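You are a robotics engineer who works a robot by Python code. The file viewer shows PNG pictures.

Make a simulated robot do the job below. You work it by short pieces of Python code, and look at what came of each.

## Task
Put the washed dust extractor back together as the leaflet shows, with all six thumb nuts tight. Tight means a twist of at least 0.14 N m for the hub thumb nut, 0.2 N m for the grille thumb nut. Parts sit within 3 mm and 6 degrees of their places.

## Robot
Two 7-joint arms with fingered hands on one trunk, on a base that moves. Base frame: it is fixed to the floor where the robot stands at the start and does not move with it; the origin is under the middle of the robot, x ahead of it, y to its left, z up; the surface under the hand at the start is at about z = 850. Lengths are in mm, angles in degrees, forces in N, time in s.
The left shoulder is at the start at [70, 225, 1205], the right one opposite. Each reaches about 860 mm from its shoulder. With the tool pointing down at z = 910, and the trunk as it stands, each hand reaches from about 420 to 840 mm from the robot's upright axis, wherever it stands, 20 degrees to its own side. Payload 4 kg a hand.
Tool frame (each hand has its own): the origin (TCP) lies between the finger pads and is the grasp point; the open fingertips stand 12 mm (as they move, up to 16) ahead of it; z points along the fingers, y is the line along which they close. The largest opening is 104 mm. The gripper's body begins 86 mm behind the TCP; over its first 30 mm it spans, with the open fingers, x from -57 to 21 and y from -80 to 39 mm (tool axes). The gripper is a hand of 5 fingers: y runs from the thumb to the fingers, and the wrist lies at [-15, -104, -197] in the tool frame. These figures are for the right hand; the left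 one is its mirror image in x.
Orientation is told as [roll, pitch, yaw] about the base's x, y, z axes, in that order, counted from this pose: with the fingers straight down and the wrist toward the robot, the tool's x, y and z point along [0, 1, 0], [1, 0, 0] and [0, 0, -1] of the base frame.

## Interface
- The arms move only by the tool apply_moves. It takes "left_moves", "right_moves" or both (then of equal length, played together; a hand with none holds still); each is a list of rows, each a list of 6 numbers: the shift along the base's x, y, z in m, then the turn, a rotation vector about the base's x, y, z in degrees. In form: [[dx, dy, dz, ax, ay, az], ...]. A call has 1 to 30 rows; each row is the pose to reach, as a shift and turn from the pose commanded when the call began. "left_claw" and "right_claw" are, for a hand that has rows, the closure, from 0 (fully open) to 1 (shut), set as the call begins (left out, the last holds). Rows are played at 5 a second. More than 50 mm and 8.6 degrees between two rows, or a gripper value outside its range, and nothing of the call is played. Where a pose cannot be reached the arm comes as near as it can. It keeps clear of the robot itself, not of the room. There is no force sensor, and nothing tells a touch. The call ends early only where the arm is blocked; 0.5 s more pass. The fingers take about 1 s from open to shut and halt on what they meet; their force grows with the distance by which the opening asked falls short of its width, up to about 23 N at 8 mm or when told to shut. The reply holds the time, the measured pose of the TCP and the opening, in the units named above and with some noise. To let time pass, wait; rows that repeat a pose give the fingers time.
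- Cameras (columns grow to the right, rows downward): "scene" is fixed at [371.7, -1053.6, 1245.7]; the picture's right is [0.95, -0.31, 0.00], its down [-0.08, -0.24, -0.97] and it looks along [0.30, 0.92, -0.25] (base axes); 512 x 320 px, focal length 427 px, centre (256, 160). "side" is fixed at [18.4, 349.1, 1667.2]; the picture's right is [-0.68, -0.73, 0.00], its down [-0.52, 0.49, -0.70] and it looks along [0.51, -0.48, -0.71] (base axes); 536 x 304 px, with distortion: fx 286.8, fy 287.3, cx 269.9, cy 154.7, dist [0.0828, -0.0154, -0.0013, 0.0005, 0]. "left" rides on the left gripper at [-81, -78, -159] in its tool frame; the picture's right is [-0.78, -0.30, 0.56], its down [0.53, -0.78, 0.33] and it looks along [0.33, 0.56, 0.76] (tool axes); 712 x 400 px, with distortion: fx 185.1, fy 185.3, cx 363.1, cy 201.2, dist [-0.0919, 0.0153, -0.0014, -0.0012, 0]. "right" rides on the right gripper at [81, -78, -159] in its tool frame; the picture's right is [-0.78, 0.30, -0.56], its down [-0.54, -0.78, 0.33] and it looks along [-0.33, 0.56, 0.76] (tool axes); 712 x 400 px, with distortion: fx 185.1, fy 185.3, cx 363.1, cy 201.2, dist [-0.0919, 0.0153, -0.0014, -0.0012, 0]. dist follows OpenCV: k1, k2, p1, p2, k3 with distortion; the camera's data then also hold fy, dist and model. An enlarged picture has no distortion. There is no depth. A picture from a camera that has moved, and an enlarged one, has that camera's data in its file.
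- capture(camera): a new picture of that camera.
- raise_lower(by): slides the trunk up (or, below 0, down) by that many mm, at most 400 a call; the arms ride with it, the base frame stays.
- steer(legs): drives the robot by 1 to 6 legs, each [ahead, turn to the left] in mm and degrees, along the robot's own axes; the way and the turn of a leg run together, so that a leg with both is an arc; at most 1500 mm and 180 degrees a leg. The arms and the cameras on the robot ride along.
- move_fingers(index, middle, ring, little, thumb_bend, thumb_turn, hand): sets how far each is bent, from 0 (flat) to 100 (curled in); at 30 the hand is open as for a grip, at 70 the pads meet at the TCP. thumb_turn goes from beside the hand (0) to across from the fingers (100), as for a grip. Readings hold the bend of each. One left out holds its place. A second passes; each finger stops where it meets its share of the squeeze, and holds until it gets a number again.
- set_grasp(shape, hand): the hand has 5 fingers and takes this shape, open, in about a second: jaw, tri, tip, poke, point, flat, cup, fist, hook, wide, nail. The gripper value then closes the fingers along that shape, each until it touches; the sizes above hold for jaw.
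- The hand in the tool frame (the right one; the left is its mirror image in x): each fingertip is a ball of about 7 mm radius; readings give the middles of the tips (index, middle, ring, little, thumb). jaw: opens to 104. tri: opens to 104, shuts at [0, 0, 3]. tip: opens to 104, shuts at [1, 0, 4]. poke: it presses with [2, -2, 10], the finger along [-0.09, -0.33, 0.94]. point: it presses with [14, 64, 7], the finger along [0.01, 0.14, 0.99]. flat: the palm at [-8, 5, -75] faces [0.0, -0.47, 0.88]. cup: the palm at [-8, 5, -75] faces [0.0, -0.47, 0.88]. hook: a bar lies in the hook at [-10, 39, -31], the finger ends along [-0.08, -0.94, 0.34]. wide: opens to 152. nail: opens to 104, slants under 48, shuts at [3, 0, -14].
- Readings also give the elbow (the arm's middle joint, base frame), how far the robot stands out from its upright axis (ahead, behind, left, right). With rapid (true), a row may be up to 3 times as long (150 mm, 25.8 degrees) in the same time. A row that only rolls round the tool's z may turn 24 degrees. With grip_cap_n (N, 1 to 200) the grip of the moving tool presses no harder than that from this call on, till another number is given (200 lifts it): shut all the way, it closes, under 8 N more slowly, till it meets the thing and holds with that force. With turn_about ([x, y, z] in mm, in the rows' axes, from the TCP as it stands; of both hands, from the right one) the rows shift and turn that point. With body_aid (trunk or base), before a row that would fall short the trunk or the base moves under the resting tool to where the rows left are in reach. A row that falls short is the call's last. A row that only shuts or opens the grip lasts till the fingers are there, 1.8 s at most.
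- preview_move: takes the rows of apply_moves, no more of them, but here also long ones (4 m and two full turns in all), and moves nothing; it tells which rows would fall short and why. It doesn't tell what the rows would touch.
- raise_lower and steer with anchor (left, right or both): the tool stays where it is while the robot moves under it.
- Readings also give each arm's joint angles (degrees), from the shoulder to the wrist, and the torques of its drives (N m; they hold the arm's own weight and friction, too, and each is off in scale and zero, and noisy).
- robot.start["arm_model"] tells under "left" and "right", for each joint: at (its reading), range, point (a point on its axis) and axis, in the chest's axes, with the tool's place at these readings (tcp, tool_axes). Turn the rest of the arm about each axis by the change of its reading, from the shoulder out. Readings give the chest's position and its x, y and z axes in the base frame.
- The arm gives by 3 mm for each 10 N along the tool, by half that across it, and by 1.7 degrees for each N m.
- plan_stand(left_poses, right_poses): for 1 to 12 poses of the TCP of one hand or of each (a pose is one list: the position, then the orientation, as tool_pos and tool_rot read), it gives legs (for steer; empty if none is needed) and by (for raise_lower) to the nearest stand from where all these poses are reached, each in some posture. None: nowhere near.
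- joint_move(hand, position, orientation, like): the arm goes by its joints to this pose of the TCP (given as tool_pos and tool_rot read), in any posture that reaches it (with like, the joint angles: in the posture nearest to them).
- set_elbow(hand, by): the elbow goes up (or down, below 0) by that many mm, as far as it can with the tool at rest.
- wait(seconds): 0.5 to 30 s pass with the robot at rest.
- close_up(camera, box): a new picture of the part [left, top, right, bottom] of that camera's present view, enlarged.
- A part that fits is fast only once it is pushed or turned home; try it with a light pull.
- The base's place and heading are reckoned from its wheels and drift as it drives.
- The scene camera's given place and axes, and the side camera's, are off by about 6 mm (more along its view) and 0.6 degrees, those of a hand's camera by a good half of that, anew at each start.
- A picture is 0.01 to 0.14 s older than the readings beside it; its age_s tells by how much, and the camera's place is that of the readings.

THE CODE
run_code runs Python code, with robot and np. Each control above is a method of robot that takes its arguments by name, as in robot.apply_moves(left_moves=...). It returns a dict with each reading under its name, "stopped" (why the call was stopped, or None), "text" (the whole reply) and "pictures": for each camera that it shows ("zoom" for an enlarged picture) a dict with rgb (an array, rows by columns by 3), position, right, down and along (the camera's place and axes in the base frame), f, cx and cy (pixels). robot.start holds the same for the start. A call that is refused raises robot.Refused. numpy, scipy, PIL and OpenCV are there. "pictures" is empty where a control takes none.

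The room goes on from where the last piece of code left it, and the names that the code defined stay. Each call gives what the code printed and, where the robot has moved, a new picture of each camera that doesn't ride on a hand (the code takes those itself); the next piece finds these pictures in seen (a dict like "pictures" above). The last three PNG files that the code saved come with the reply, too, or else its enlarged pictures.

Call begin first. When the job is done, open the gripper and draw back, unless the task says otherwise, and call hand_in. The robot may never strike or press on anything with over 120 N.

Request:
begin()

```text
The code runs in /workdir/runs/start0.
clock: 0.0
left_tool_pos: [534.8, 215.0, 1110.3]
left_tool_rot: [-0.1, 0.0, 0.0]
left_opening: 103.8
left_shape: jaw
left_bend: [30.0, 30.0, 30.0, 30.0, 30.0, 97.0]
left_fingertips: [[-5.3, 57.3, 3.1], [10.3, 59.3, 4.1], [28.5, 60.8, 0.3], [43.0, 57.5, -19.3], [0.0, -59.9, 1.7]]
left_joint angles: [60.7, 37.2, -30.3, 115.7, 47.4, -112.2, 42.4]
left_joint torques: [17.47, 2.62, 5.95, 1.79, -0.55, 0.69, 0.12]
left_elbow: [313.2, 418.4, 1088.7]
right_tool_pos: [465.0, -269.0, 1171.9]
right_tool_rot: [0.0, 0.0, 0.1]
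right_opening: 103.6
right_shape: jaw
right_bend: [30.0, 30.0, 30.0, 30.0, 30.0, 97.0]
right_fingertips: [[5.4, 57.6, 2.5], [-10.6, 58.9, 3.3], [-28.3, 58.8, 0.5], [-43.3, 56.7, -18.5], [-0.3, -58.9, 1.9]]
right_joint angles: [-8.0, 129.6, 24.1, 123.4, 100.4, -53.0, 53.3]
right_joint torques: [8.48, 6.85, 4.97, -3.97, -0.44, 0.38, 0.0]
right_elbow: [118.8, -472.9, 1414.2]
trunk travel left (down, up): [-700.0, 240.0]
robot x, y, heading: [0.1, 0.3, 0.0]
stands out: [611.0, 270.0, 495.0, 555.0]
chest position: [-0.4, 0.4, 1203.5]
chest axes: [[1.0, 0.0, -0.0002], [0.0, 1.0, 0.0], [0.0002, 0.0, 1.0]]
at 0 s; pictures: scene, side
```

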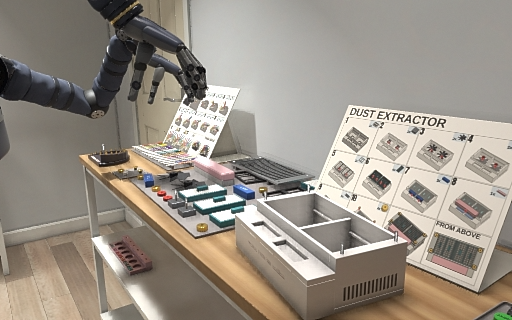

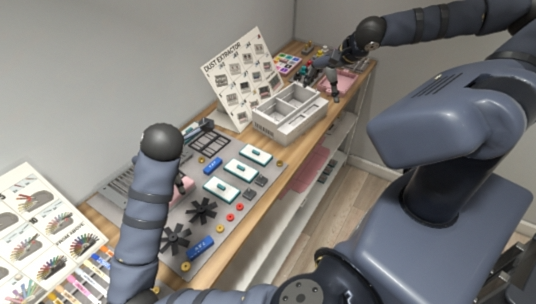

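```python
from PIL import Image
import cv2
def save(p,name):
    Image.fromarray(p['rgb']).save(name)
r=robot.close_up(camera='scene',box=[310,95,512,300]); save(r['pictures']['zoom'],'a.png'); print(r['text'], r['pictures']['zoom']['rgb'].shape)
r=robot.capture(camera='left'); save(r['pictures']['left'],'b.png');print(r['text'])
r=robot.capture(camera='right'); save(r['pictures']['right'],'c.png')
print({k:v for k,v in r['pictures']['right'].items() if k!='rgb'})
print(robot.start.keys()); print(robot.start['arm_model'])
```

```text
1.56 times; it has an f, cx and cy of its own (320, 512, 3)
taken
{'position': array([ 386.3, -188.3, 1329.8]), 'right': array([ 0.298 , -0.7758,  0.5561]), 'down': array([-0.7766, -0.5358, -0.3313]), 'along': array([ 0.555 , -0.3331, -0.7622]), 'f': 185.1, 'cx': 363.1, 'cy': 201.2, 'fy': 185.3, 'dist': array([-0.0919,  0.0153, -0.0014, -0.0012,  0.    ]), 'model': 'radial', 'age_s': 0.026}
dict_keys(['stopped', 'text', 'clock', 'left_tool_pos', 'left_tool_rot', 'left_opening', 'left_shape', 'left_bend', 'left_fingertips', 'left_joint angles', 'left_joint torques', 'left_elbow', 'right_tool_pos', 'right_tool_rot', 'right_opening', 'right_shape', 'right_bend', 'right_fingertips', 'right_joint angles', 'right_joint torques', 'right_elbow', 'trunk travel left (down, up)', 'robot x, y, heading', 'stands out', 'chest position', 'chest axes', 'pictures', 'arm_model'])
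{'left': {'at': [60.73, 37.23, -30.32, 115.74, 47.37, -112.18, 42.43], 'range': [[-66.0, 170.0], [-23.0, 147.0], [-147.0, 147.0], [2.0, 144.0], [-164.0, 164.0], [-115.0, 115.0], [-172.0, 172.0]], 'point': [[69.8, 155.0, 0.1], [69.8, 225.0, 0.1], [138.6, 284.9, -38.5], [312.8, 416.6, -116.3], [362.9, 362.0, -47.4], [430.0, 230.3, 102.9], [463.1, 230.3, 59.0]], 'axis': [[0.0, -1.0, 0.0], [0.4888, 0.0, 0.8724], [-0.6946, -0.6049, 0.3892], [0.2088, -0.6873, -0.6957], [-0.3185, 0.6248, -0.7129], [-0.5389, -0.738, -0.4061], [-0.6019, 0.0001, 0.7986]], 'slides': [False, False, False, False, False, False, False], 'tcp': [534.5, 215.3, -94.3], 'tool_axes': [[0.0, 1.0, 0.0], [1.0, 0.0, 0.0001], [0.0001, 0.0, -1.0]]}, 'right': {'at': [-7.96, 129.57, 24.06, 123.41, 100.36, -53.04, 53.34], 'range': [[-66.0, 170.0], [-23.0, 147.0], [-147.0, 147.0], [2.0, 144.0], [-164.0, 164.0], [-115.0, 115.0], [-172.0, 172.0]], 'point': [[69.8, -155.0, 0.1], [69.8, -225.0, 0.1], [78.5, -301.3, 62.5], [117.8, -474.1, 212.0], [203.4, -420.5, 205.4], [360.0, -285.4, 164.7], [393.1, -285.3, 120.8]], 'axis': [[0.0, -1.0, 0.0], [-0.9904, 0.0, 0.1384], [0.0881, -0.7708, 0.6309], [-0.3064, 0.5817, 0.7535], [0.7426, 0.6413, -0.1931], [0.6409, -0.5968, 0.4828], [0.6018, 0.0002, -0.7986]], 'slides': [False, False, False, False, False, False, False], 'tcp': [464.4, -270.3, -32.5], 'tool_axes': [[-0.0004, 1.0, 0.0], [1.0, 0.0004, 0.0], [0.0, 0.0, -1.0]]}}
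at 0 s; pictures: a.png, b.png, c.png
```

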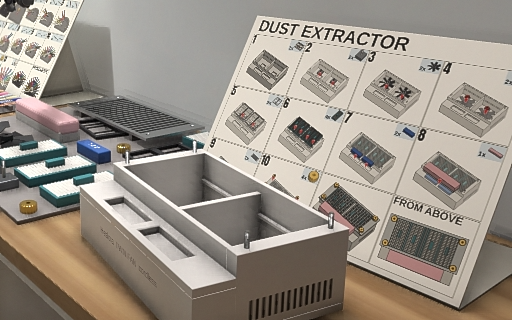

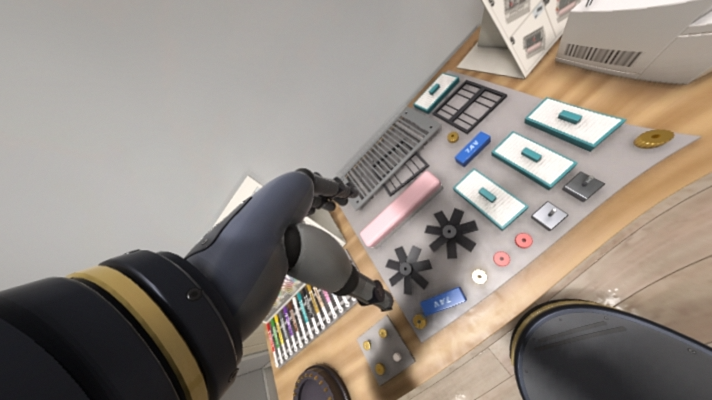

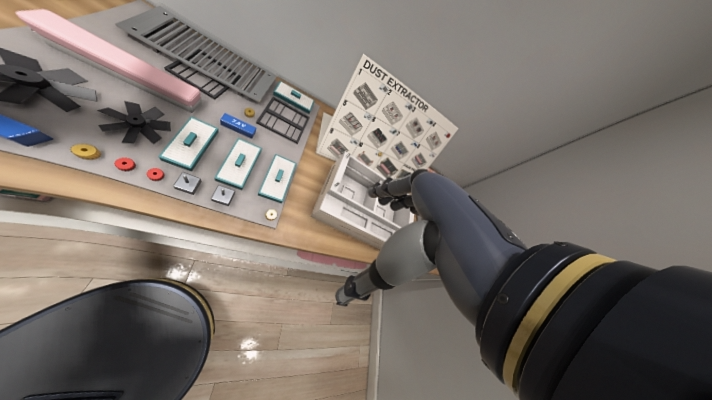

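```python
def zoom(cam,box,name=None):
    r=robot.close_up(camera=cam,box=[float(b) for b in box]); p=r['pictures']['zoom']
    if name: save(p,name)
    return p
def grid(ps,cols,name,scale=1):
    ims=[p['rgb'] if isinstance(p,dict) else p for p in ps]
    h=max(i.shape[0] for i in ims); w=max(i.shape[1] for i in ims)
    rows=(len(ims)+cols-1)//cols
    out=np.zeros((rows*h,cols*w,3),np.uint8)
    for k,i in enumerate(ims):
        out[(k//cols)*h:(k//cols)*h+i.shape[0],(k%cols)*w:(k%cols)*w+i.shape[1]]=i
    if scale!=1: out=cv2.resize(out,None,fx=scale,fy=scale,interpolation=cv2.INTER_CUBIC)
    Image.fromarray(out).save(name)
ps=[zoom('scene',b) for b in ([335,112,420,165],[415,120,500,173],[320,148,405,201],[400,160,495,220])]
grid(ps,2,'a.png',1.5)
ps=[zoom('scene',b) for b in ([310,175,395,228],[370,195,455,248],[415,215,500,275],[420,225,490,270])]
grid(ps,2,'b.png',1.5)
```

```text
at 0 s; pictures: a.png, b.png
```

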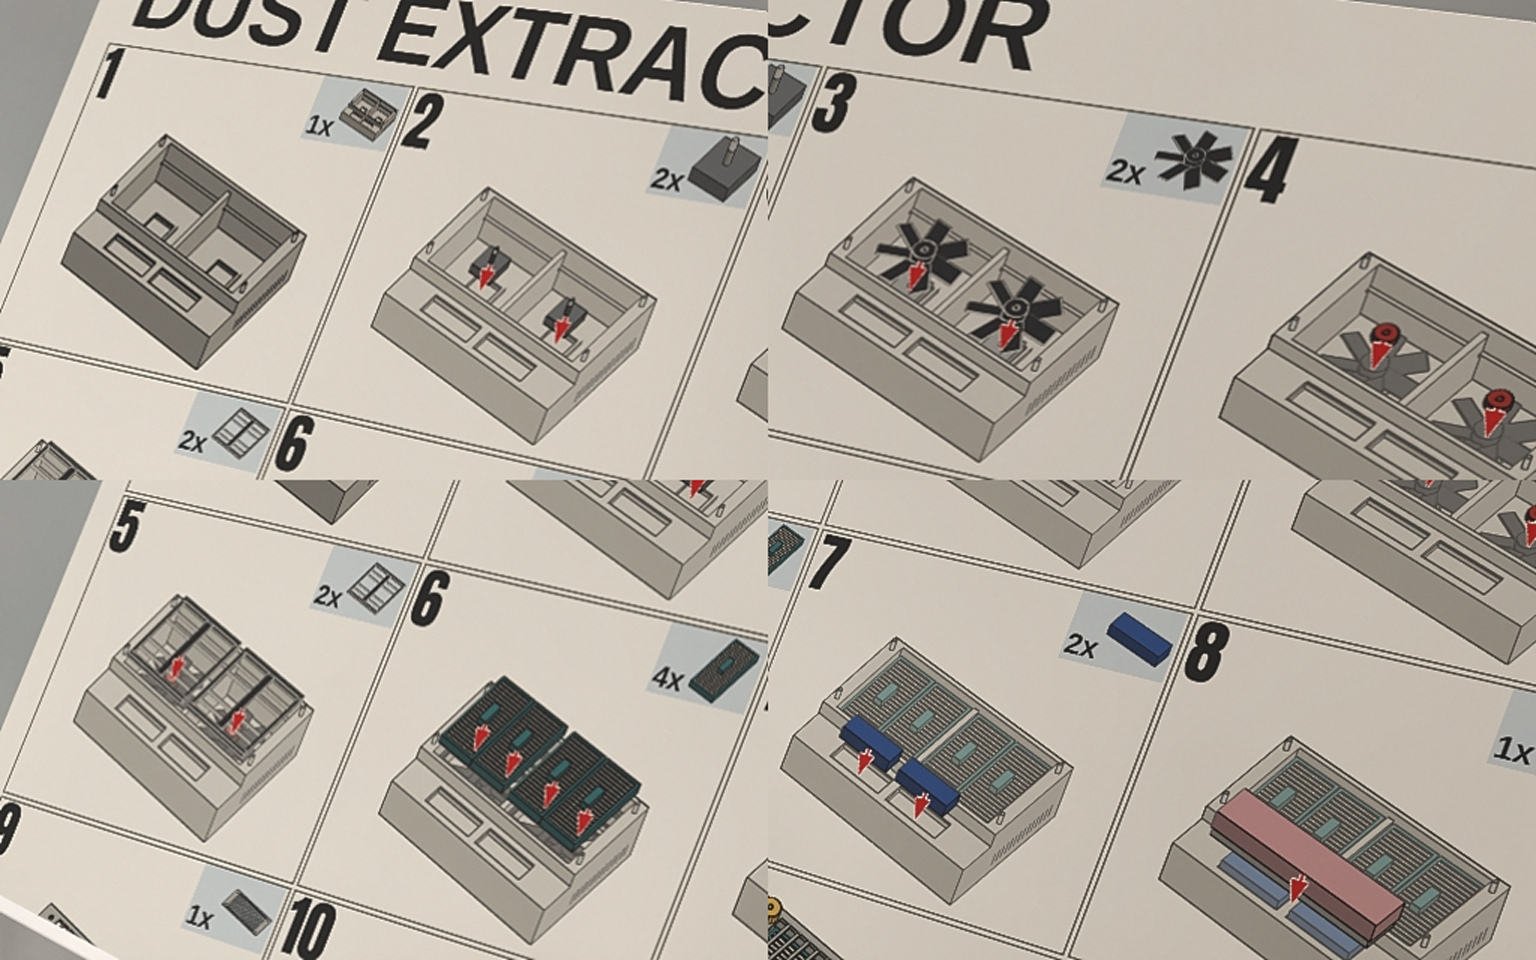

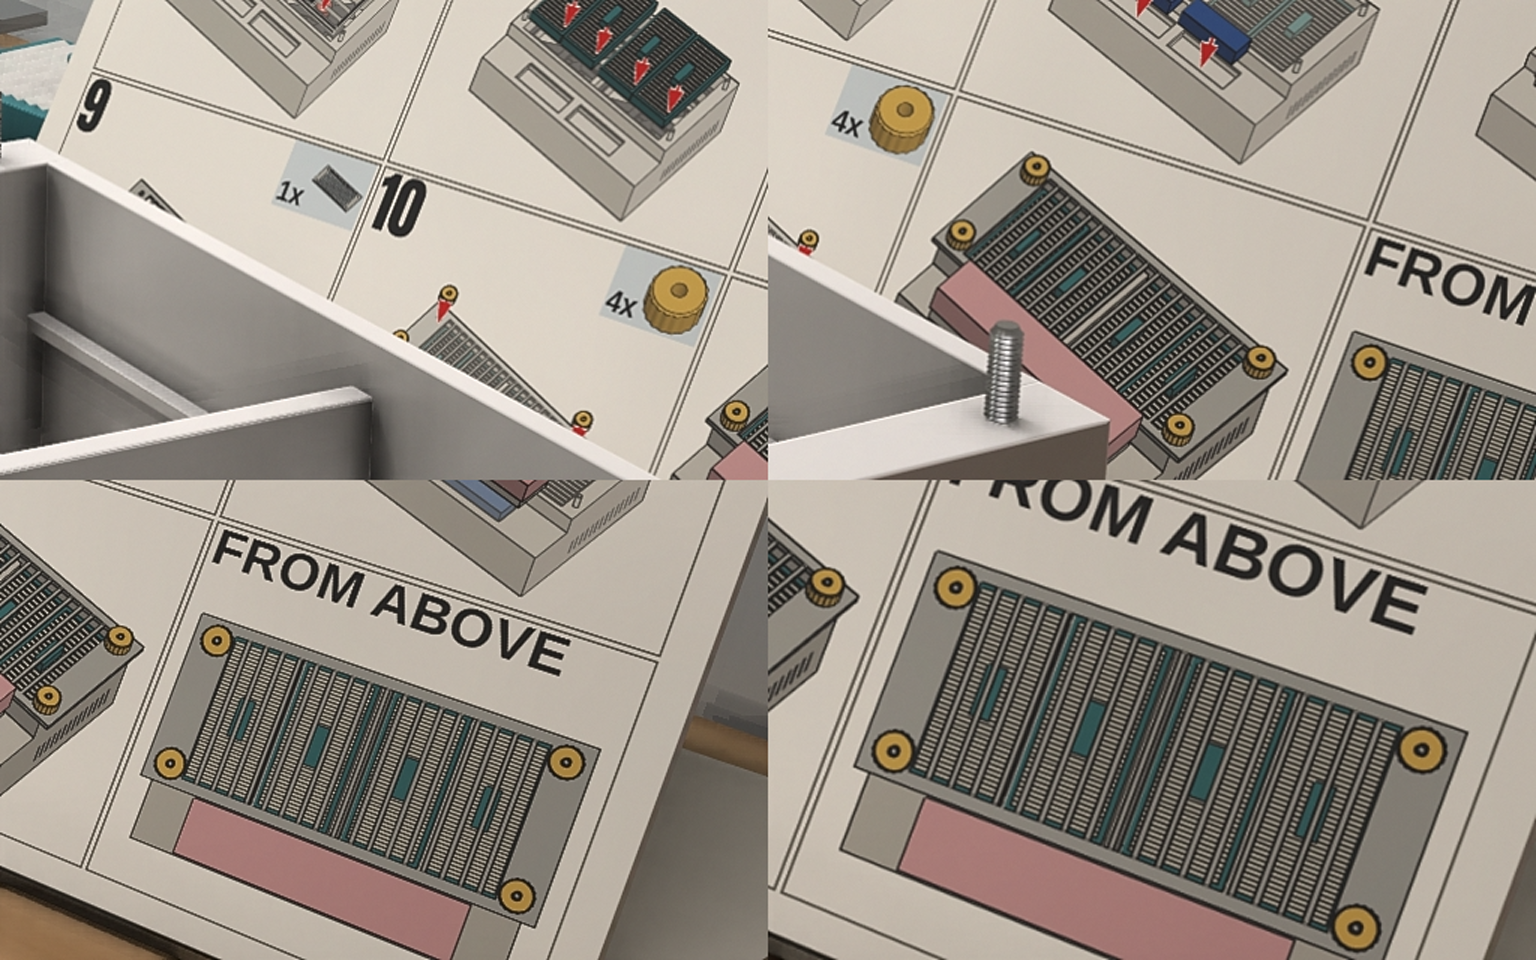

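```python
ps=[zoom('scene',b) for b in ([450,125,512,164],[440,160,512,205],[230,185,330,247],[300,200,410,270])]
grid(ps,2,'a.png',1.5)
ps=[zoom('left',b) for b in ([330,70,530,182],[480,90,700,214],[350,180,550,292],[330,270,530,382])]
grid(ps,2,'b.png',1.2)
ps=[zoom('right',b) for b in ([100,0,320,124],[50,100,290,235],[300,130,450,260],[0,0,200,150])]
grid(ps,2,'c.png',1.2)
```

```text
at 0 s; pictures: a.png, b.png, c.png
```

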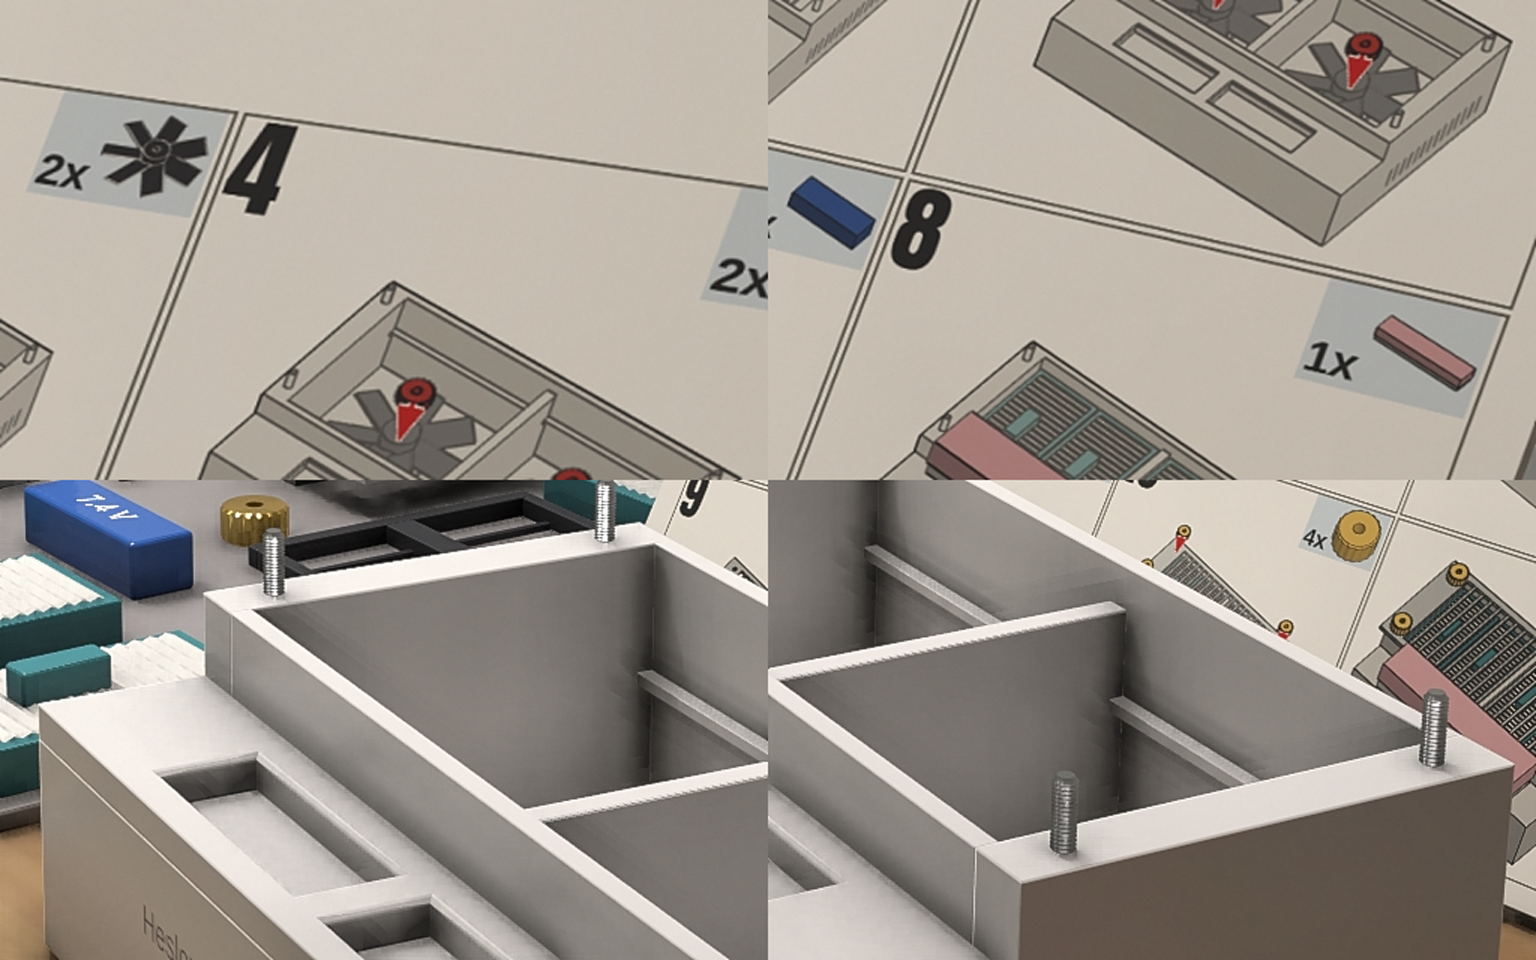

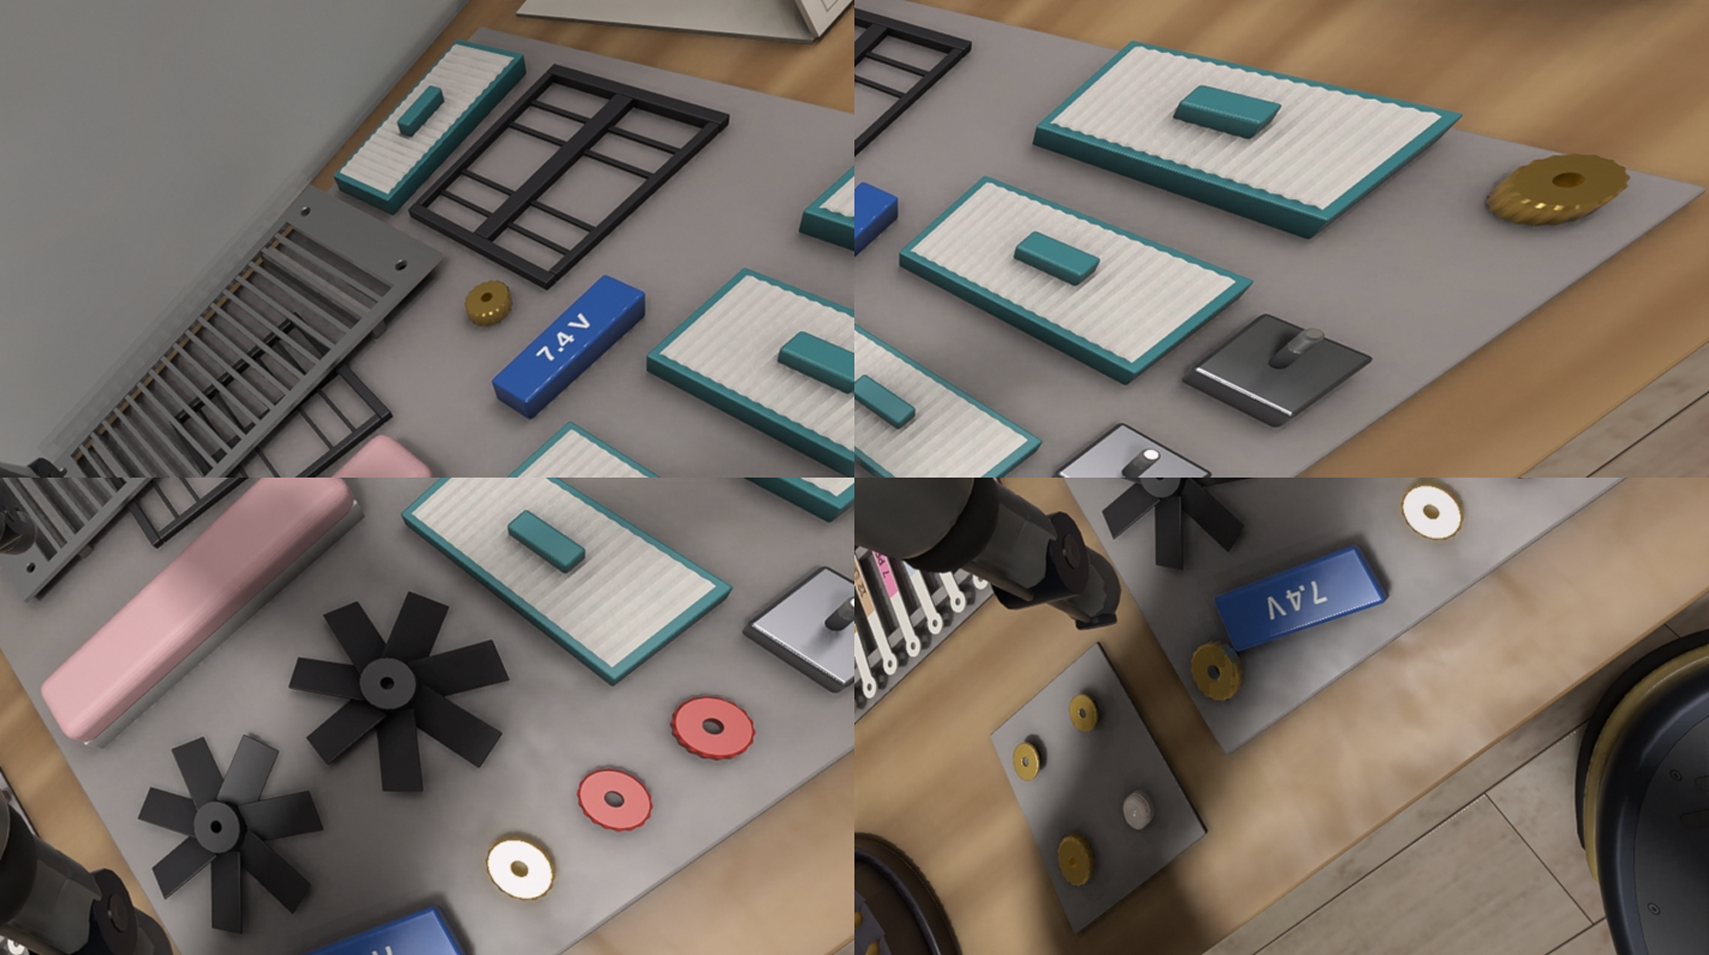

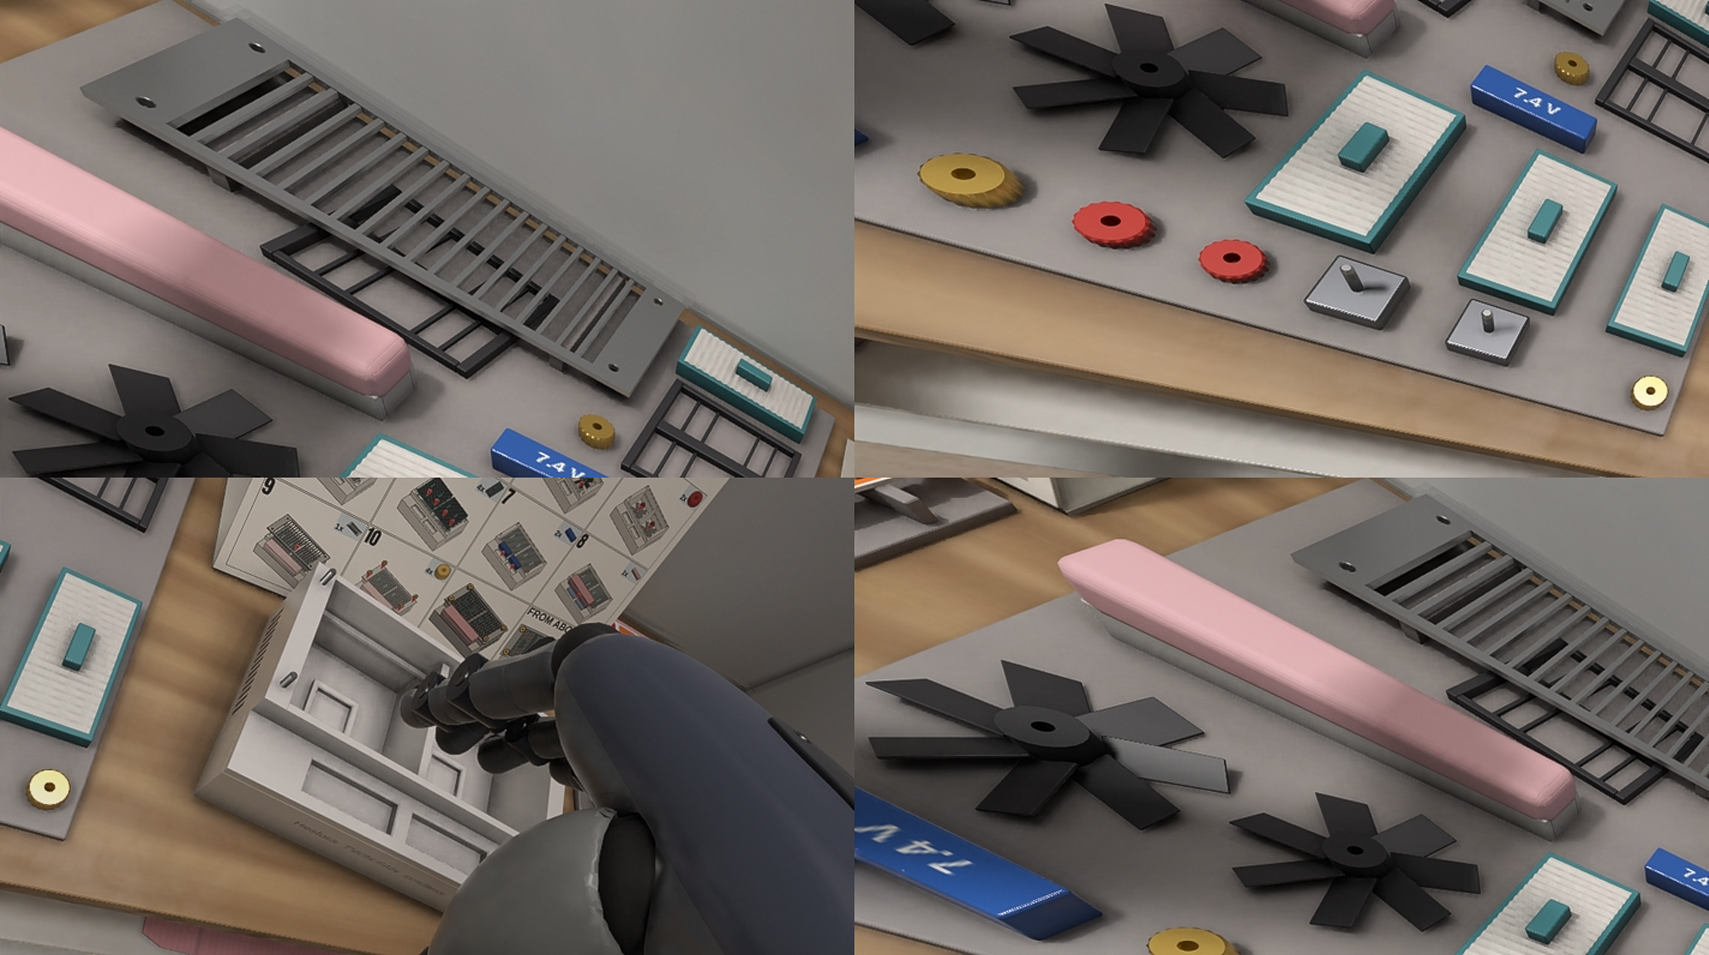

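```python
from scipy.spatial.transform import Rotation as Rot
import time, pickle
R0=np.array([[0,1,0],[1,0,0],[0,0,-1.]]).T  # columns: tool x,y,z in base
def rpy2R(rpy): return Rot.from_euler('xyz',rpy,degrees=True).as_matrix()@R0
def R2rpy(R): return Rot.from_matrix(R@R0.T).as_euler('xyz',degrees=True)
def camR(p):
    M=np.array([p['right'],p['down'],p['along']],float).T
    U,S,Vt=np.linalg.svd(M); return U@Vt
def proj(p,X):
    X=np.asarray(X,float); sh=X.shape[:-1]; X=X.reshape(-1,3)
    c=(X-p['position'])@camR(p)
    x=c[:,0]/c[:,2]; y=c[:,1]/c[:,2]
    d=p.get('dist')
    if d is not None and np.any(d):
        k1,k2,p1,p2,k3=d; r2=x*x+y*y
        rad=1+k1*r2+k2*r2*r2+k3*r2**3
        x,y=x*rad+2*p1*x*y+p2*(r2+2*x*x), y*rad+p1*(r2+2*y*y)+2*p2*x*y
    uv=np.stack([p['f']*x+p['cx'],p.get('fy',p['f'])*y+p['cy']],-1)
    uv[c[:,2]<=0]=-1e4
    return uv.reshape(sh+(2,))
def ray(p,uv):
    u,v=uv
    x=(u-p['cx'])/p['f']; y=(v-p['cy'])/p.get('fy',p['f'])
    d=p.get('dist')
    if d is not None and np.any(d):
        k1,k2,p1,p2,k3=d; x0,y0=x,y
        for _ in range(100):
            r2=x*x+y*y; rad=1+k1*r2+k2*r2*r2+k3*r2**3
            x,y=(x0-(2*p1*x*y+p2*(r2+2*x*x)))/rad,(y0-(p1*(r2+2*y*y)+2*p2*x*y))/rad
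    d=camR(p)@np.array([x,y,1.]); return d/np.linalg.norm(d)
def onz(p,uv,z):
    d=ray(p,uv); o=np.array(p['position'],float); return o+d*(z-o[2])/d[2]
def tri(obs):
    A=np.zeros((3,3)); b=np.zeros(3)
    for p,uv in obs:
        d=ray(p,uv); M=np.eye(3)-np.outer(d,d); A+=M; b+=M@p['position']
    X=np.linalg.solve(A,b)
    res=[np.linalg.norm(np.cross(X-p['position'],ray(p,uv))) for p,uv in obs]
    return X,np.round(res,2)
def ortho(p,x0,x1,y0,y1,z,s=2,gridstep=50,label=True):
    # image: up=+x, right=-y
    W=int((y1-y0)*s); H=int((x1-x0)*s)
    yy=y1-(np.arange(W)+.5)/s; xx=x1-(np.arange(H)+.5)/s
    Y,X=np.meshgrid(yy,xx); P=np.stack([X,Y,np.full_like(X,z)],-1)
    uv=proj(p,P).astype(np.float32)-PIXOFF
    im=cv2.remap(p['rgb'],uv[...,0],uv[...,1],cv2.INTER_CUBIC)
    if gridstep:
        ov=im.copy()
        for gx in np.arange(np.ceil(x0/gridstep)*gridstep,x1,gridstep):
            r_=int((x1-gx)*s); cv2.line(ov,(0,r_),(W,r_),(0,255,0),1)
        for gy in np.arange(np.ceil(y0/gridstep)*gridstep,y1,gridstep):
            c_=int((y1-gy)*s); cv2.line(ov,(c_,0),(c_,H),(0,255,0),1)
        im=cv2.addWeighted(im,.7,ov,.3,0)
        for gx in np.arange(np.ceil(x0/gridstep)*gridstep,x1,gridstep):
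            cv2.putText(im,'%d'%gx,(0,int((x1-gx)*s)-2),0,0.4,(255,255,0),1)
        for gy in np.arange(np.ceil(y0/gridstep)*gridstep,y1,gridstep):
            cv2.putText(im,'%d'%gy,(int((y1-gy)*s)+2,12),0,0.4,(255,255,0),1)
    return im
PIXOFF=0.5
pl=robot.capture(camera='left')['pictures']['left']; pr=robot.capture(camera='right')['pictures']['right']
Image.fromarray(ortho(pl,350,900,-500,450,852,1.5)).save('a.png')
Image.fromarray(ortho(pr,350,900,-650,300,852,1.5)).save('b.png')
z=zoom('right',[300,130,450,260]); print({k:v for k,v in z.items() if k!='rgb'}, z['rgb'].shape)
```

```text
{'position': array([ 386.3, -188.3, 1329.8]), 'right': array([ 0.298 , -0.7758,  0.5561]), 'down': array([-0.7766, -0.5358, -0.3313]), 'along': array([ 0.555 , -0.3331, -0.7622]), 'f': 548.3, 'cx': 318.1, 'cy': 217.7, 'age_s': 0.026} (398, 712, 3)
at 0 s; pictures: a.png, b.png
```

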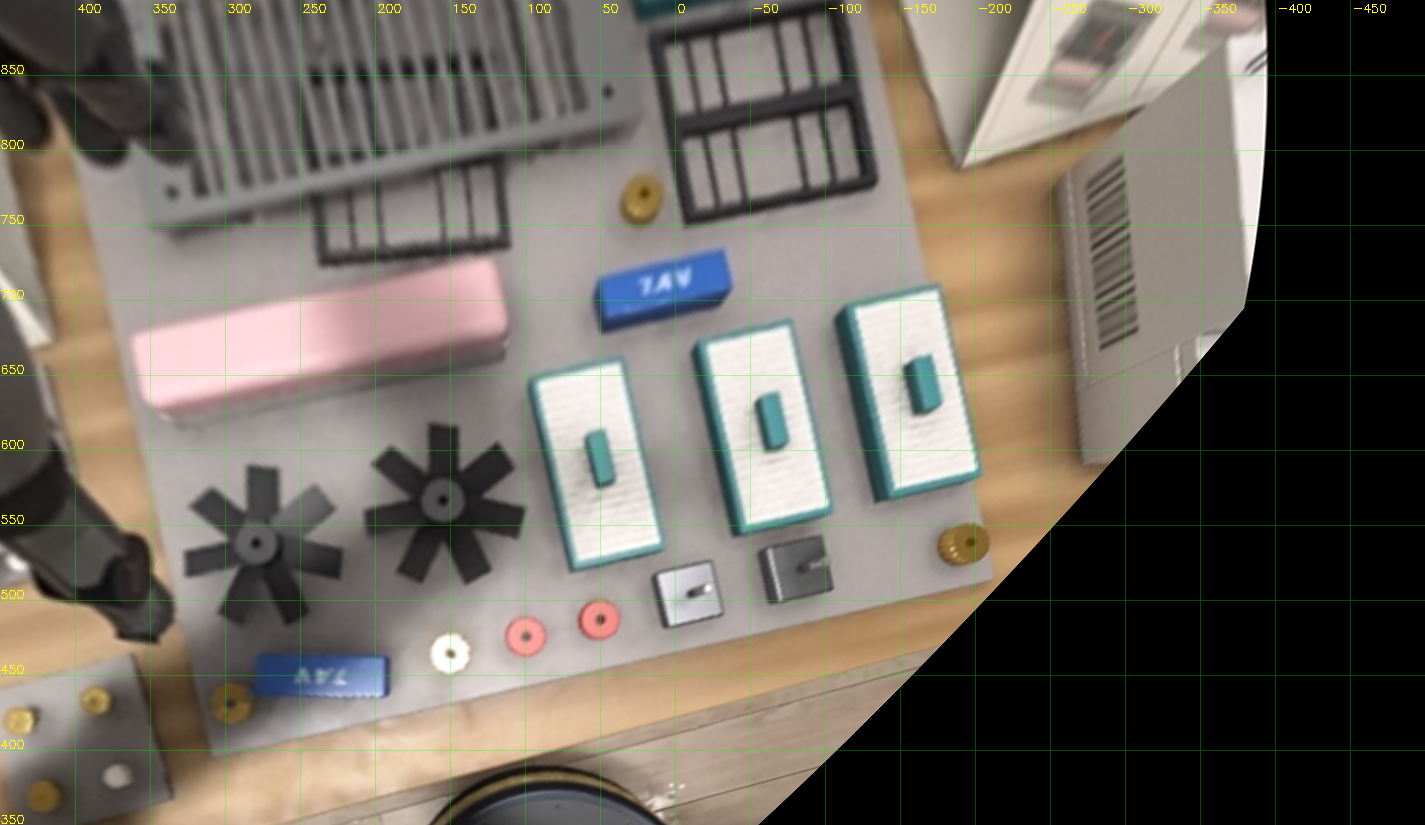

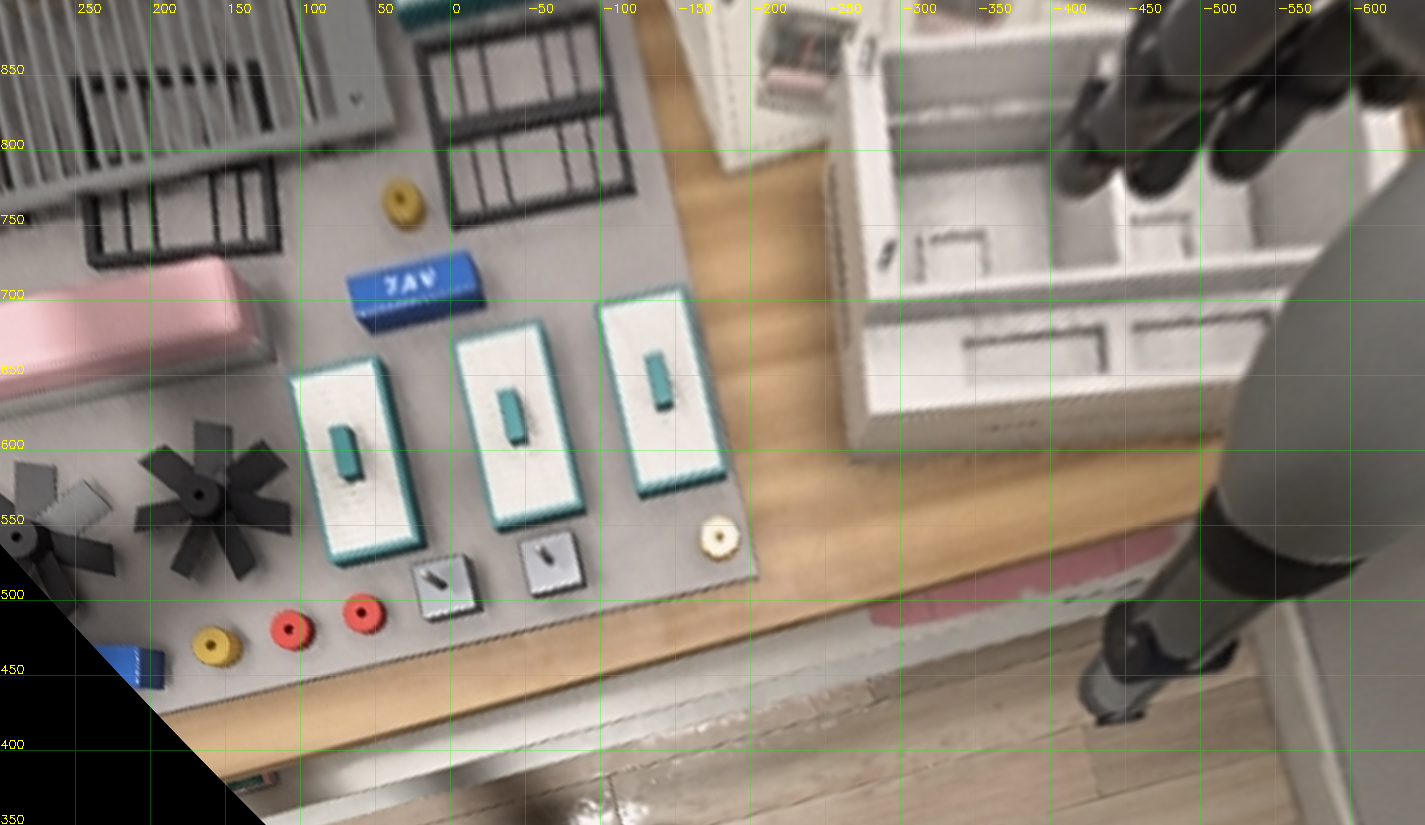

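```python
ps=[zoom('side',b) for b in ([90,100,290,290],[200,100,536,304],[200,20,380,160],[140,200,240,290])]
grid(ps,2,'a.png',1.5)
ps=[zoom('scene',b) for b in ([215,150,320,215],[130,150,235,215],[150,180,255,245],[80,140,185,205])]
grid(ps,2,'b.png',1.5)
```

```text
at 0 s; pictures: a.png, b.png
```

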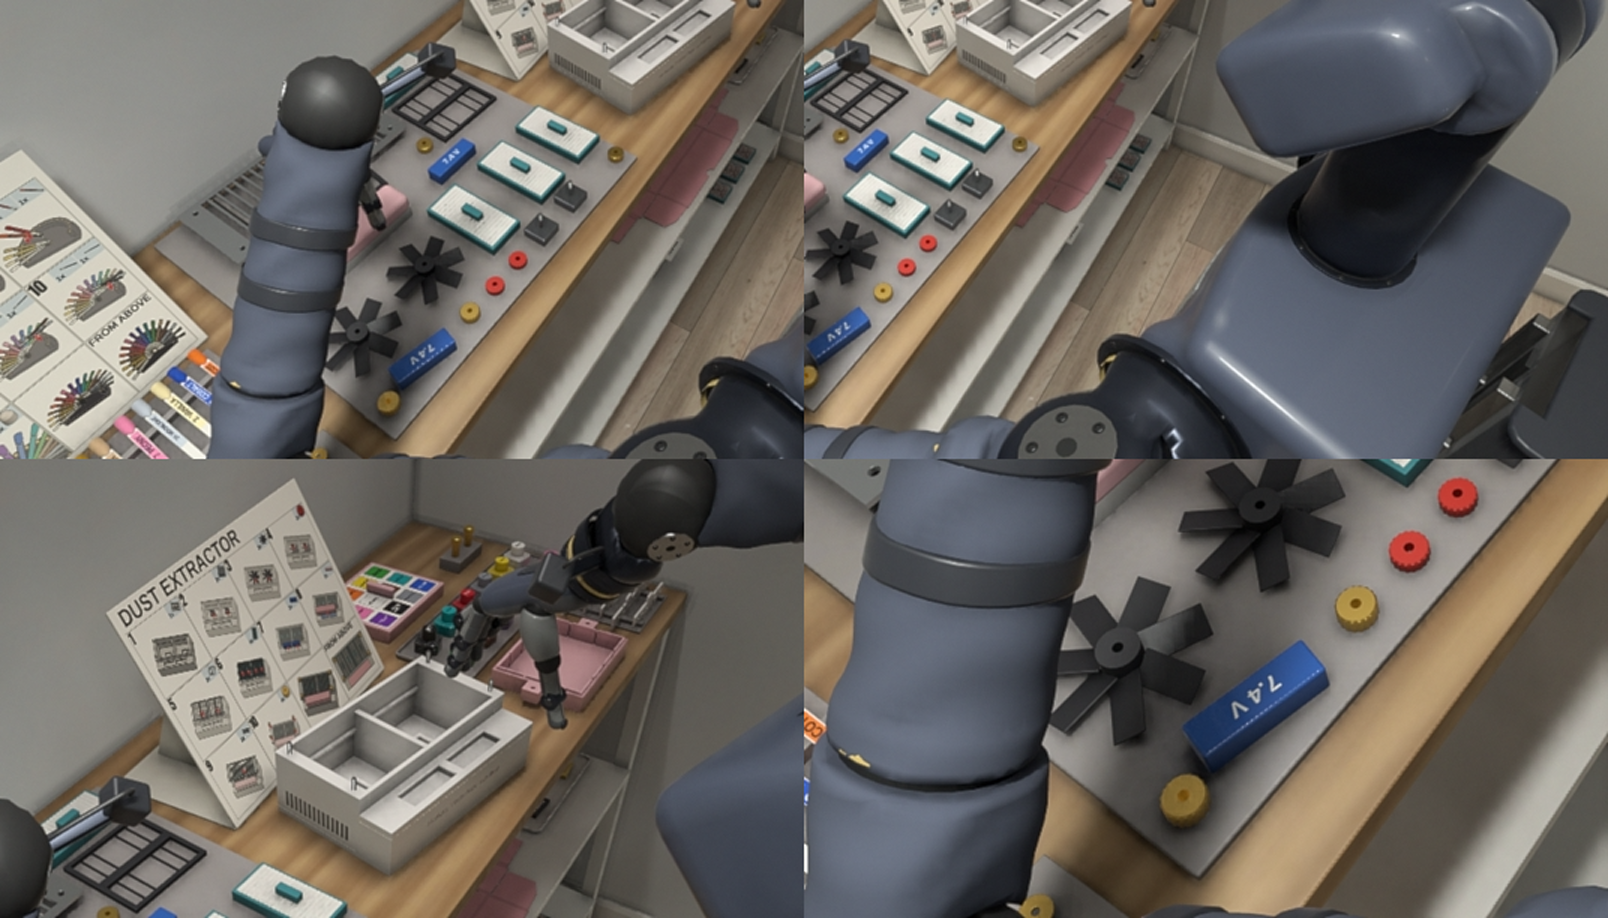

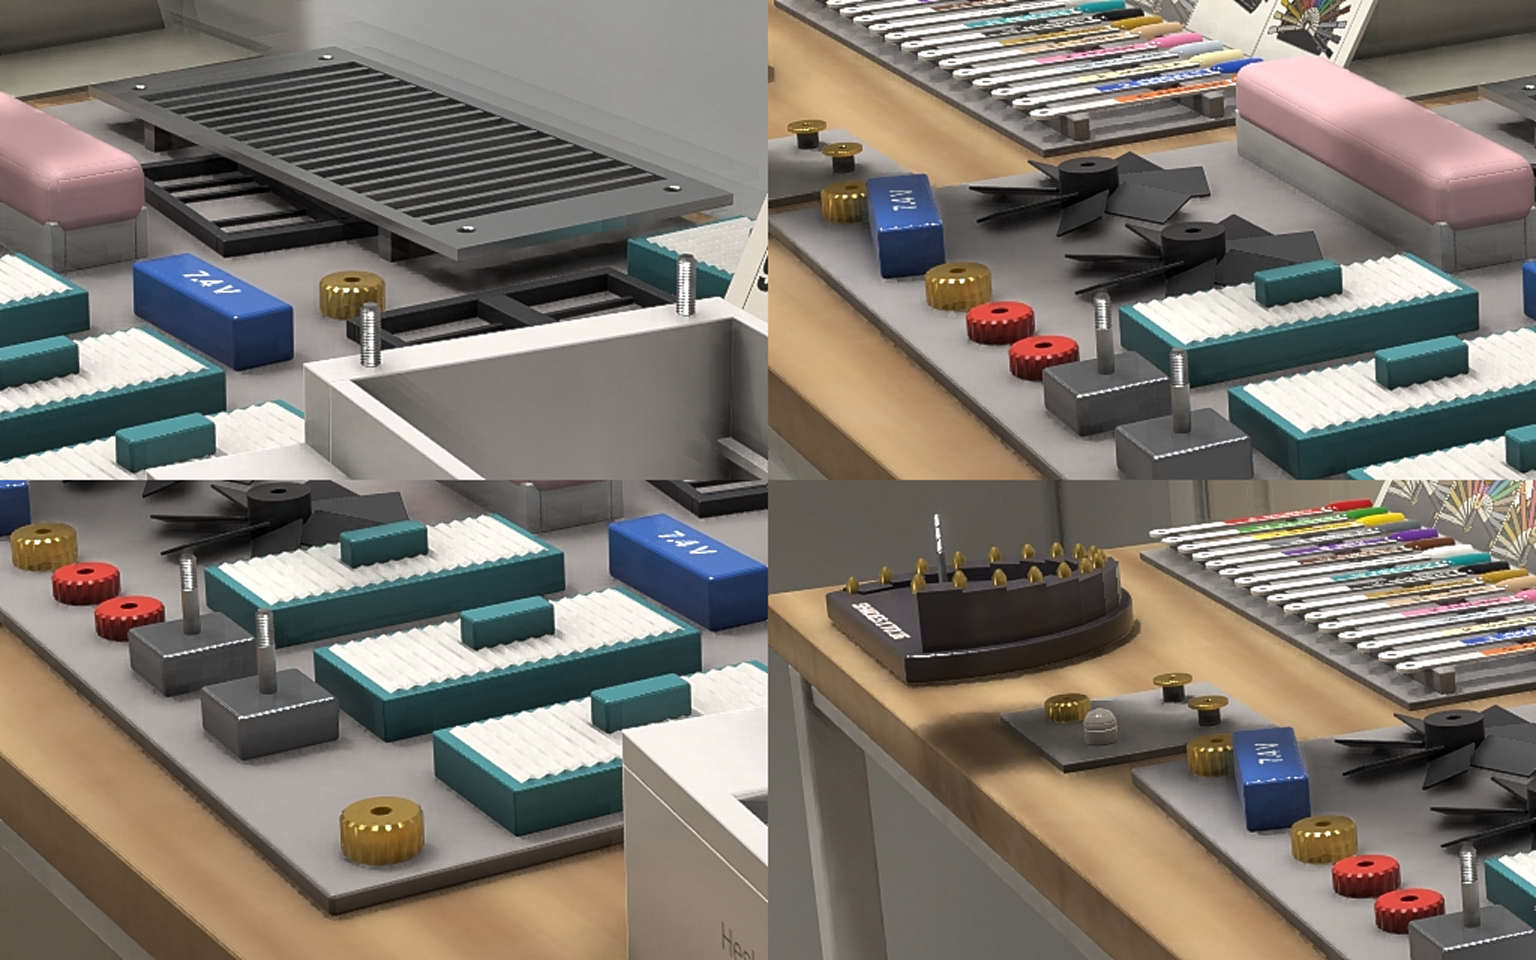

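```python
AM=robot.start['arm_model']
def fk(hand,q,pts=False):
    m=AM[hand]; R=np.eye(3); t=np.zeros(3); P=[];A=[]
    for i in range(7):
        a=np.array(m['axis'][i]); a=a/np.linalg.norm(a); p=np.array(m['point'][i])
        P.append(R@p+t); A.append(R@a)
        Ri=Rot.from_rotvec(a*np.radians(q[i]-m['at'][i])).as_matrix()
        t=t+R@(p-Ri@p); R=R@Ri
    T=R@np.array(m['tcp'])+t; Rt=R@np.array(m['tool_axes']).T
    return (T,Rt,np.array(P),np.array(A)) if pts else (T,Rt)
def ik(hand,T,Rt,q0,it=60,marg=3):
    rg=np.array(AM[hand]['range']); lo=rg[:,0]+marg; hi=rg[:,1]-marg
    q=np.clip(np.array(q0,float),lo,hi)
    for k in range(it):
        t,R,P,A=fk(hand,q,True)
        e=np.r_[(T-t)/200,Rot.from_matrix(Rt@R.T).as_rotvec()]
        if np.linalg.norm(e)<1e-3: return q,True
        J=np.vstack([np.cross(A,t-P).T/200,A.T])
        w=np.ones(7)
        for _ in range(3):
            Jw=J*w; dq=w*(Jw.T@np.linalg.solve(Jw@Jw.T+1e-3*np.eye(6),e))
            bad=((q<=lo+1e-6)&(dq<0))|((q>=hi-1e-6)&(dq>0))
            if not bad.any(): break
            w[bad]=0
        dq=np.degrees(dq); n=np.abs(dq).max()
        if n>15: dq*=15/n
        q=np.clip(q+dq,lo,hi)
    return q,False
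def yawrange(hand,T,q0):
    q,ok=ik(hand,np.array(T,float),rpy2R([0,0,0]),q0,200)
    if not ok: return None
    out=[]
    for s in (-1,1):
        qq=q.copy(); y=0
        while abs(y)<200:
            qn,ok=ik(hand,np.array(T,float),rpy2R([0,0,y+s*10]),qq,40)
            if not ok: break
            qq=qn;y+=s*10
        out.append(y)
    return out,np.round(q)
qL=np.array(robot.start['left_joint angles']); qRm=qL*np.array([1,1,-1,1,-1,1,-1])
print(fk('right',qRm)[0], R2rpy(fk('right',qRm)[1]))
for qq in ([60.7,37.2,30.3,115.7,-47.4,-112.2,-42.4],[60.7,37.2,30.3,115.7,-47.4,112.2,-42.4],[60.7,37.2,-30.3,115.7,47.4,-112.2,42.4]):
    print(fk('right',qq)[0], R2rpy(fk('right',qq)[1]))
qR=np.array(robot.start['right_joint angles'])
for z in (-320,-200):
  for x in (450,550,650):
    for y in (-450,-300,-150,0):
        print(z,x,y,yawrange('right',[x,y,z],qR))
```

```text
[ 263.31771156 -654.47990927   57.49708885] [-29.72682761 -18.1370294  -62.22324512]
[ 263.31771156 -654.47990927   57.49708885] [-29.72682761 -18.1370294  -62.22324512]
[ 271.92597596 -256.05493413  167.49611134] [100.77995826  39.78566753  29.19466382]
[ 534.45383001 -215.20319544  -94.42887481] [0.02045129 0.06440831 0.03359337]
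-320 450 -450 ([-140, 180], array([ -4.,  97., -25., 113.,  56., -29.,  45.]))
-320 450 -300 ([-60, 120], array([-55., 118.,  20., 128.,  28., -43.,  97.]))
-320 450 -150 None
-320 450 0 None
-320 550 -450 ([-80, 50], array([-54., 119.,  15.,  95.,  69., -15.,  51.]))
-320 550 -300 ([-30, 70], array([-62., 131.,  27., 109.,  41., -32.,  92.]))
-320 550 -150 None
-320 550 0 None
-320 650 -450 None
-320 650 -300 None
-320 650 -150 None
-320 650 0 None
-200 450 -450 ([-140, 180], array([ 18., 107., -31., 118.,  81., -38.,  30.]))
-200 450 -300 ([-110, 200], array([-23., 121.,  10., 133.,  58., -42.,  78.]))
-200 450 -150 ([-20, 130], array([-46., 144.,  41., 135.,  58., -55., 107.]))
-200 450 0 None
-200 550 -450 ([-130, 80], array([-32., 114.,  14.,  99.,  91., -33.,  27.]))
-200 550 -300 ([-80, 100], array([-39., 134.,  20., 113.,  70., -32.,  72.]))
-200 550 -150 ([-10, 90], array([-58., 144.,  49., 114.,  64., -53.,  88.]))
-200 550 0 None
-200 650 -450 ([-70, 30], array([-56., 127.,  32.,  75., 111., -32.,  11.]))
-200 650 -300 ([-30, 50], array([-53., 143.,  29.,  89.,  92., -29.,  51.]))
-200 650 -150 None
-200 650 0 None
at 0 s; pictures: none, as the robot has not moved
```

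```python
for z in (-320,-200):
  for x in (450,550,650):
    for y in (-450,-300,-150,0):
        print(z,x,y,yawrange('right',[x,y,z],qL))
print(robot.plan_stand(right_poses=[[720,-400,900,0,0,0],[800,-520,960,0,0,60],[800,-520,960,0,0,-40]]))
```

```text
-320 450 -450 ([-140, 180], array([-23.,  69.,  15., 113.,  57., -54.,  21.]))
-320 450 -300 ([-100, 200], array([  7.,  61., -20., 128.,  35., -72.,  45.]))
-320 450 -150 ([-80, 200], array([ 28.,  39., -46., 130.,  18., -94.,  57.]))
-320 450 0 ([-70, 200], array([  41.,   16.,  -65.,  117.,   10., -104.,   68.]))
-320 550 -450 ([-180, 120], array([ 18.,  61., -15.,  95.,  55., -61.,  13.]))
-320 550 -300 ([-130, 190], array([ 27.,  50., -29., 109.,  37., -74.,  34.]))
-320 550 -150 ([-70, 200], array([ 37.,  32., -45., 110.,  23., -86.,  48.]))
-320 550 0 ([-50, 170], array([ 47.,  13., -59.,  99.,  15., -93.,  59.]))
-320 650 -450 ([-110, 50], array([ 41.,  47., -25.,  70.,  51., -63.,   2.]))
-320 650 -300 ([-120, 90], array([ 42.,  38., -34.,  85.,  37., -70.,  24.]))
-320 650 -150 ([-110, 100], array([ 48.,  24., -45.,  86.,  25., -77.,  39.]))
-320 650 0 ([-70, 100], array([ 54.,   6., -56.,  74.,  18., -80.,  51.]))
-200 450 -450 ([-140, 180], array([ -9.,  66.,  26., 118.,  65., -79.,  16.]))
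-200 450 -300 ([-100, 200], array([ 23.,  61., -12., 133.,  51., -91.,  42.]))
-200 450 -150 ([-100, 200], array([  46.,   36.,  -41.,  135.,   36., -112.,   59.]))
-200 450 0 ([-110, 200], array([  70.,   18.,  -71.,  122.,   39., -111.,   85.]))
-200 550 -450 ([-170, 130], array([ 30.,  63., -11.,  99.,  60., -78.,  13.]))
-200 550 -300 ([-140, 190], array([ 40.,  50., -25., 113.,  46., -90.,  33.]))
-200 550 -150 ([-130, 200], array([  51.,   31.,  -41.,  114.,   33., -102.,   48.]))
-200 550 0 ([-120, 180], array([  59.,   11.,  -55.,  103.,   25., -106.,   59.]))
-200 650 -450 ([-120, 60], array([ 52.,  49., -24.,  75.,  52., -78.,   3.]))
-200 650 -300 ([-130, 100], array([ 54.,  39., -32.,  89.,  42., -85.,  24.]))
-200 650 -150 ([-110, 110], array([ 59.,  24., -43.,  90.,  32., -91.,  38.]))
-200 650 0 ([-70, 100], array([ 65.,   6., -52.,  79.,  26., -93.,  49.]))
{'stopped': None, 'text': 'legs: [[0.0, -56.3], [270.4, 0.0], [0.0, 71.3]]\nby: 0.0', 'legs': [[0.0, -56.3], [270.4, 0.0], [0.0, 71.3]], 'by': 0.0, 'pictures': {}}
at 0 s; pictures: scene, side
```

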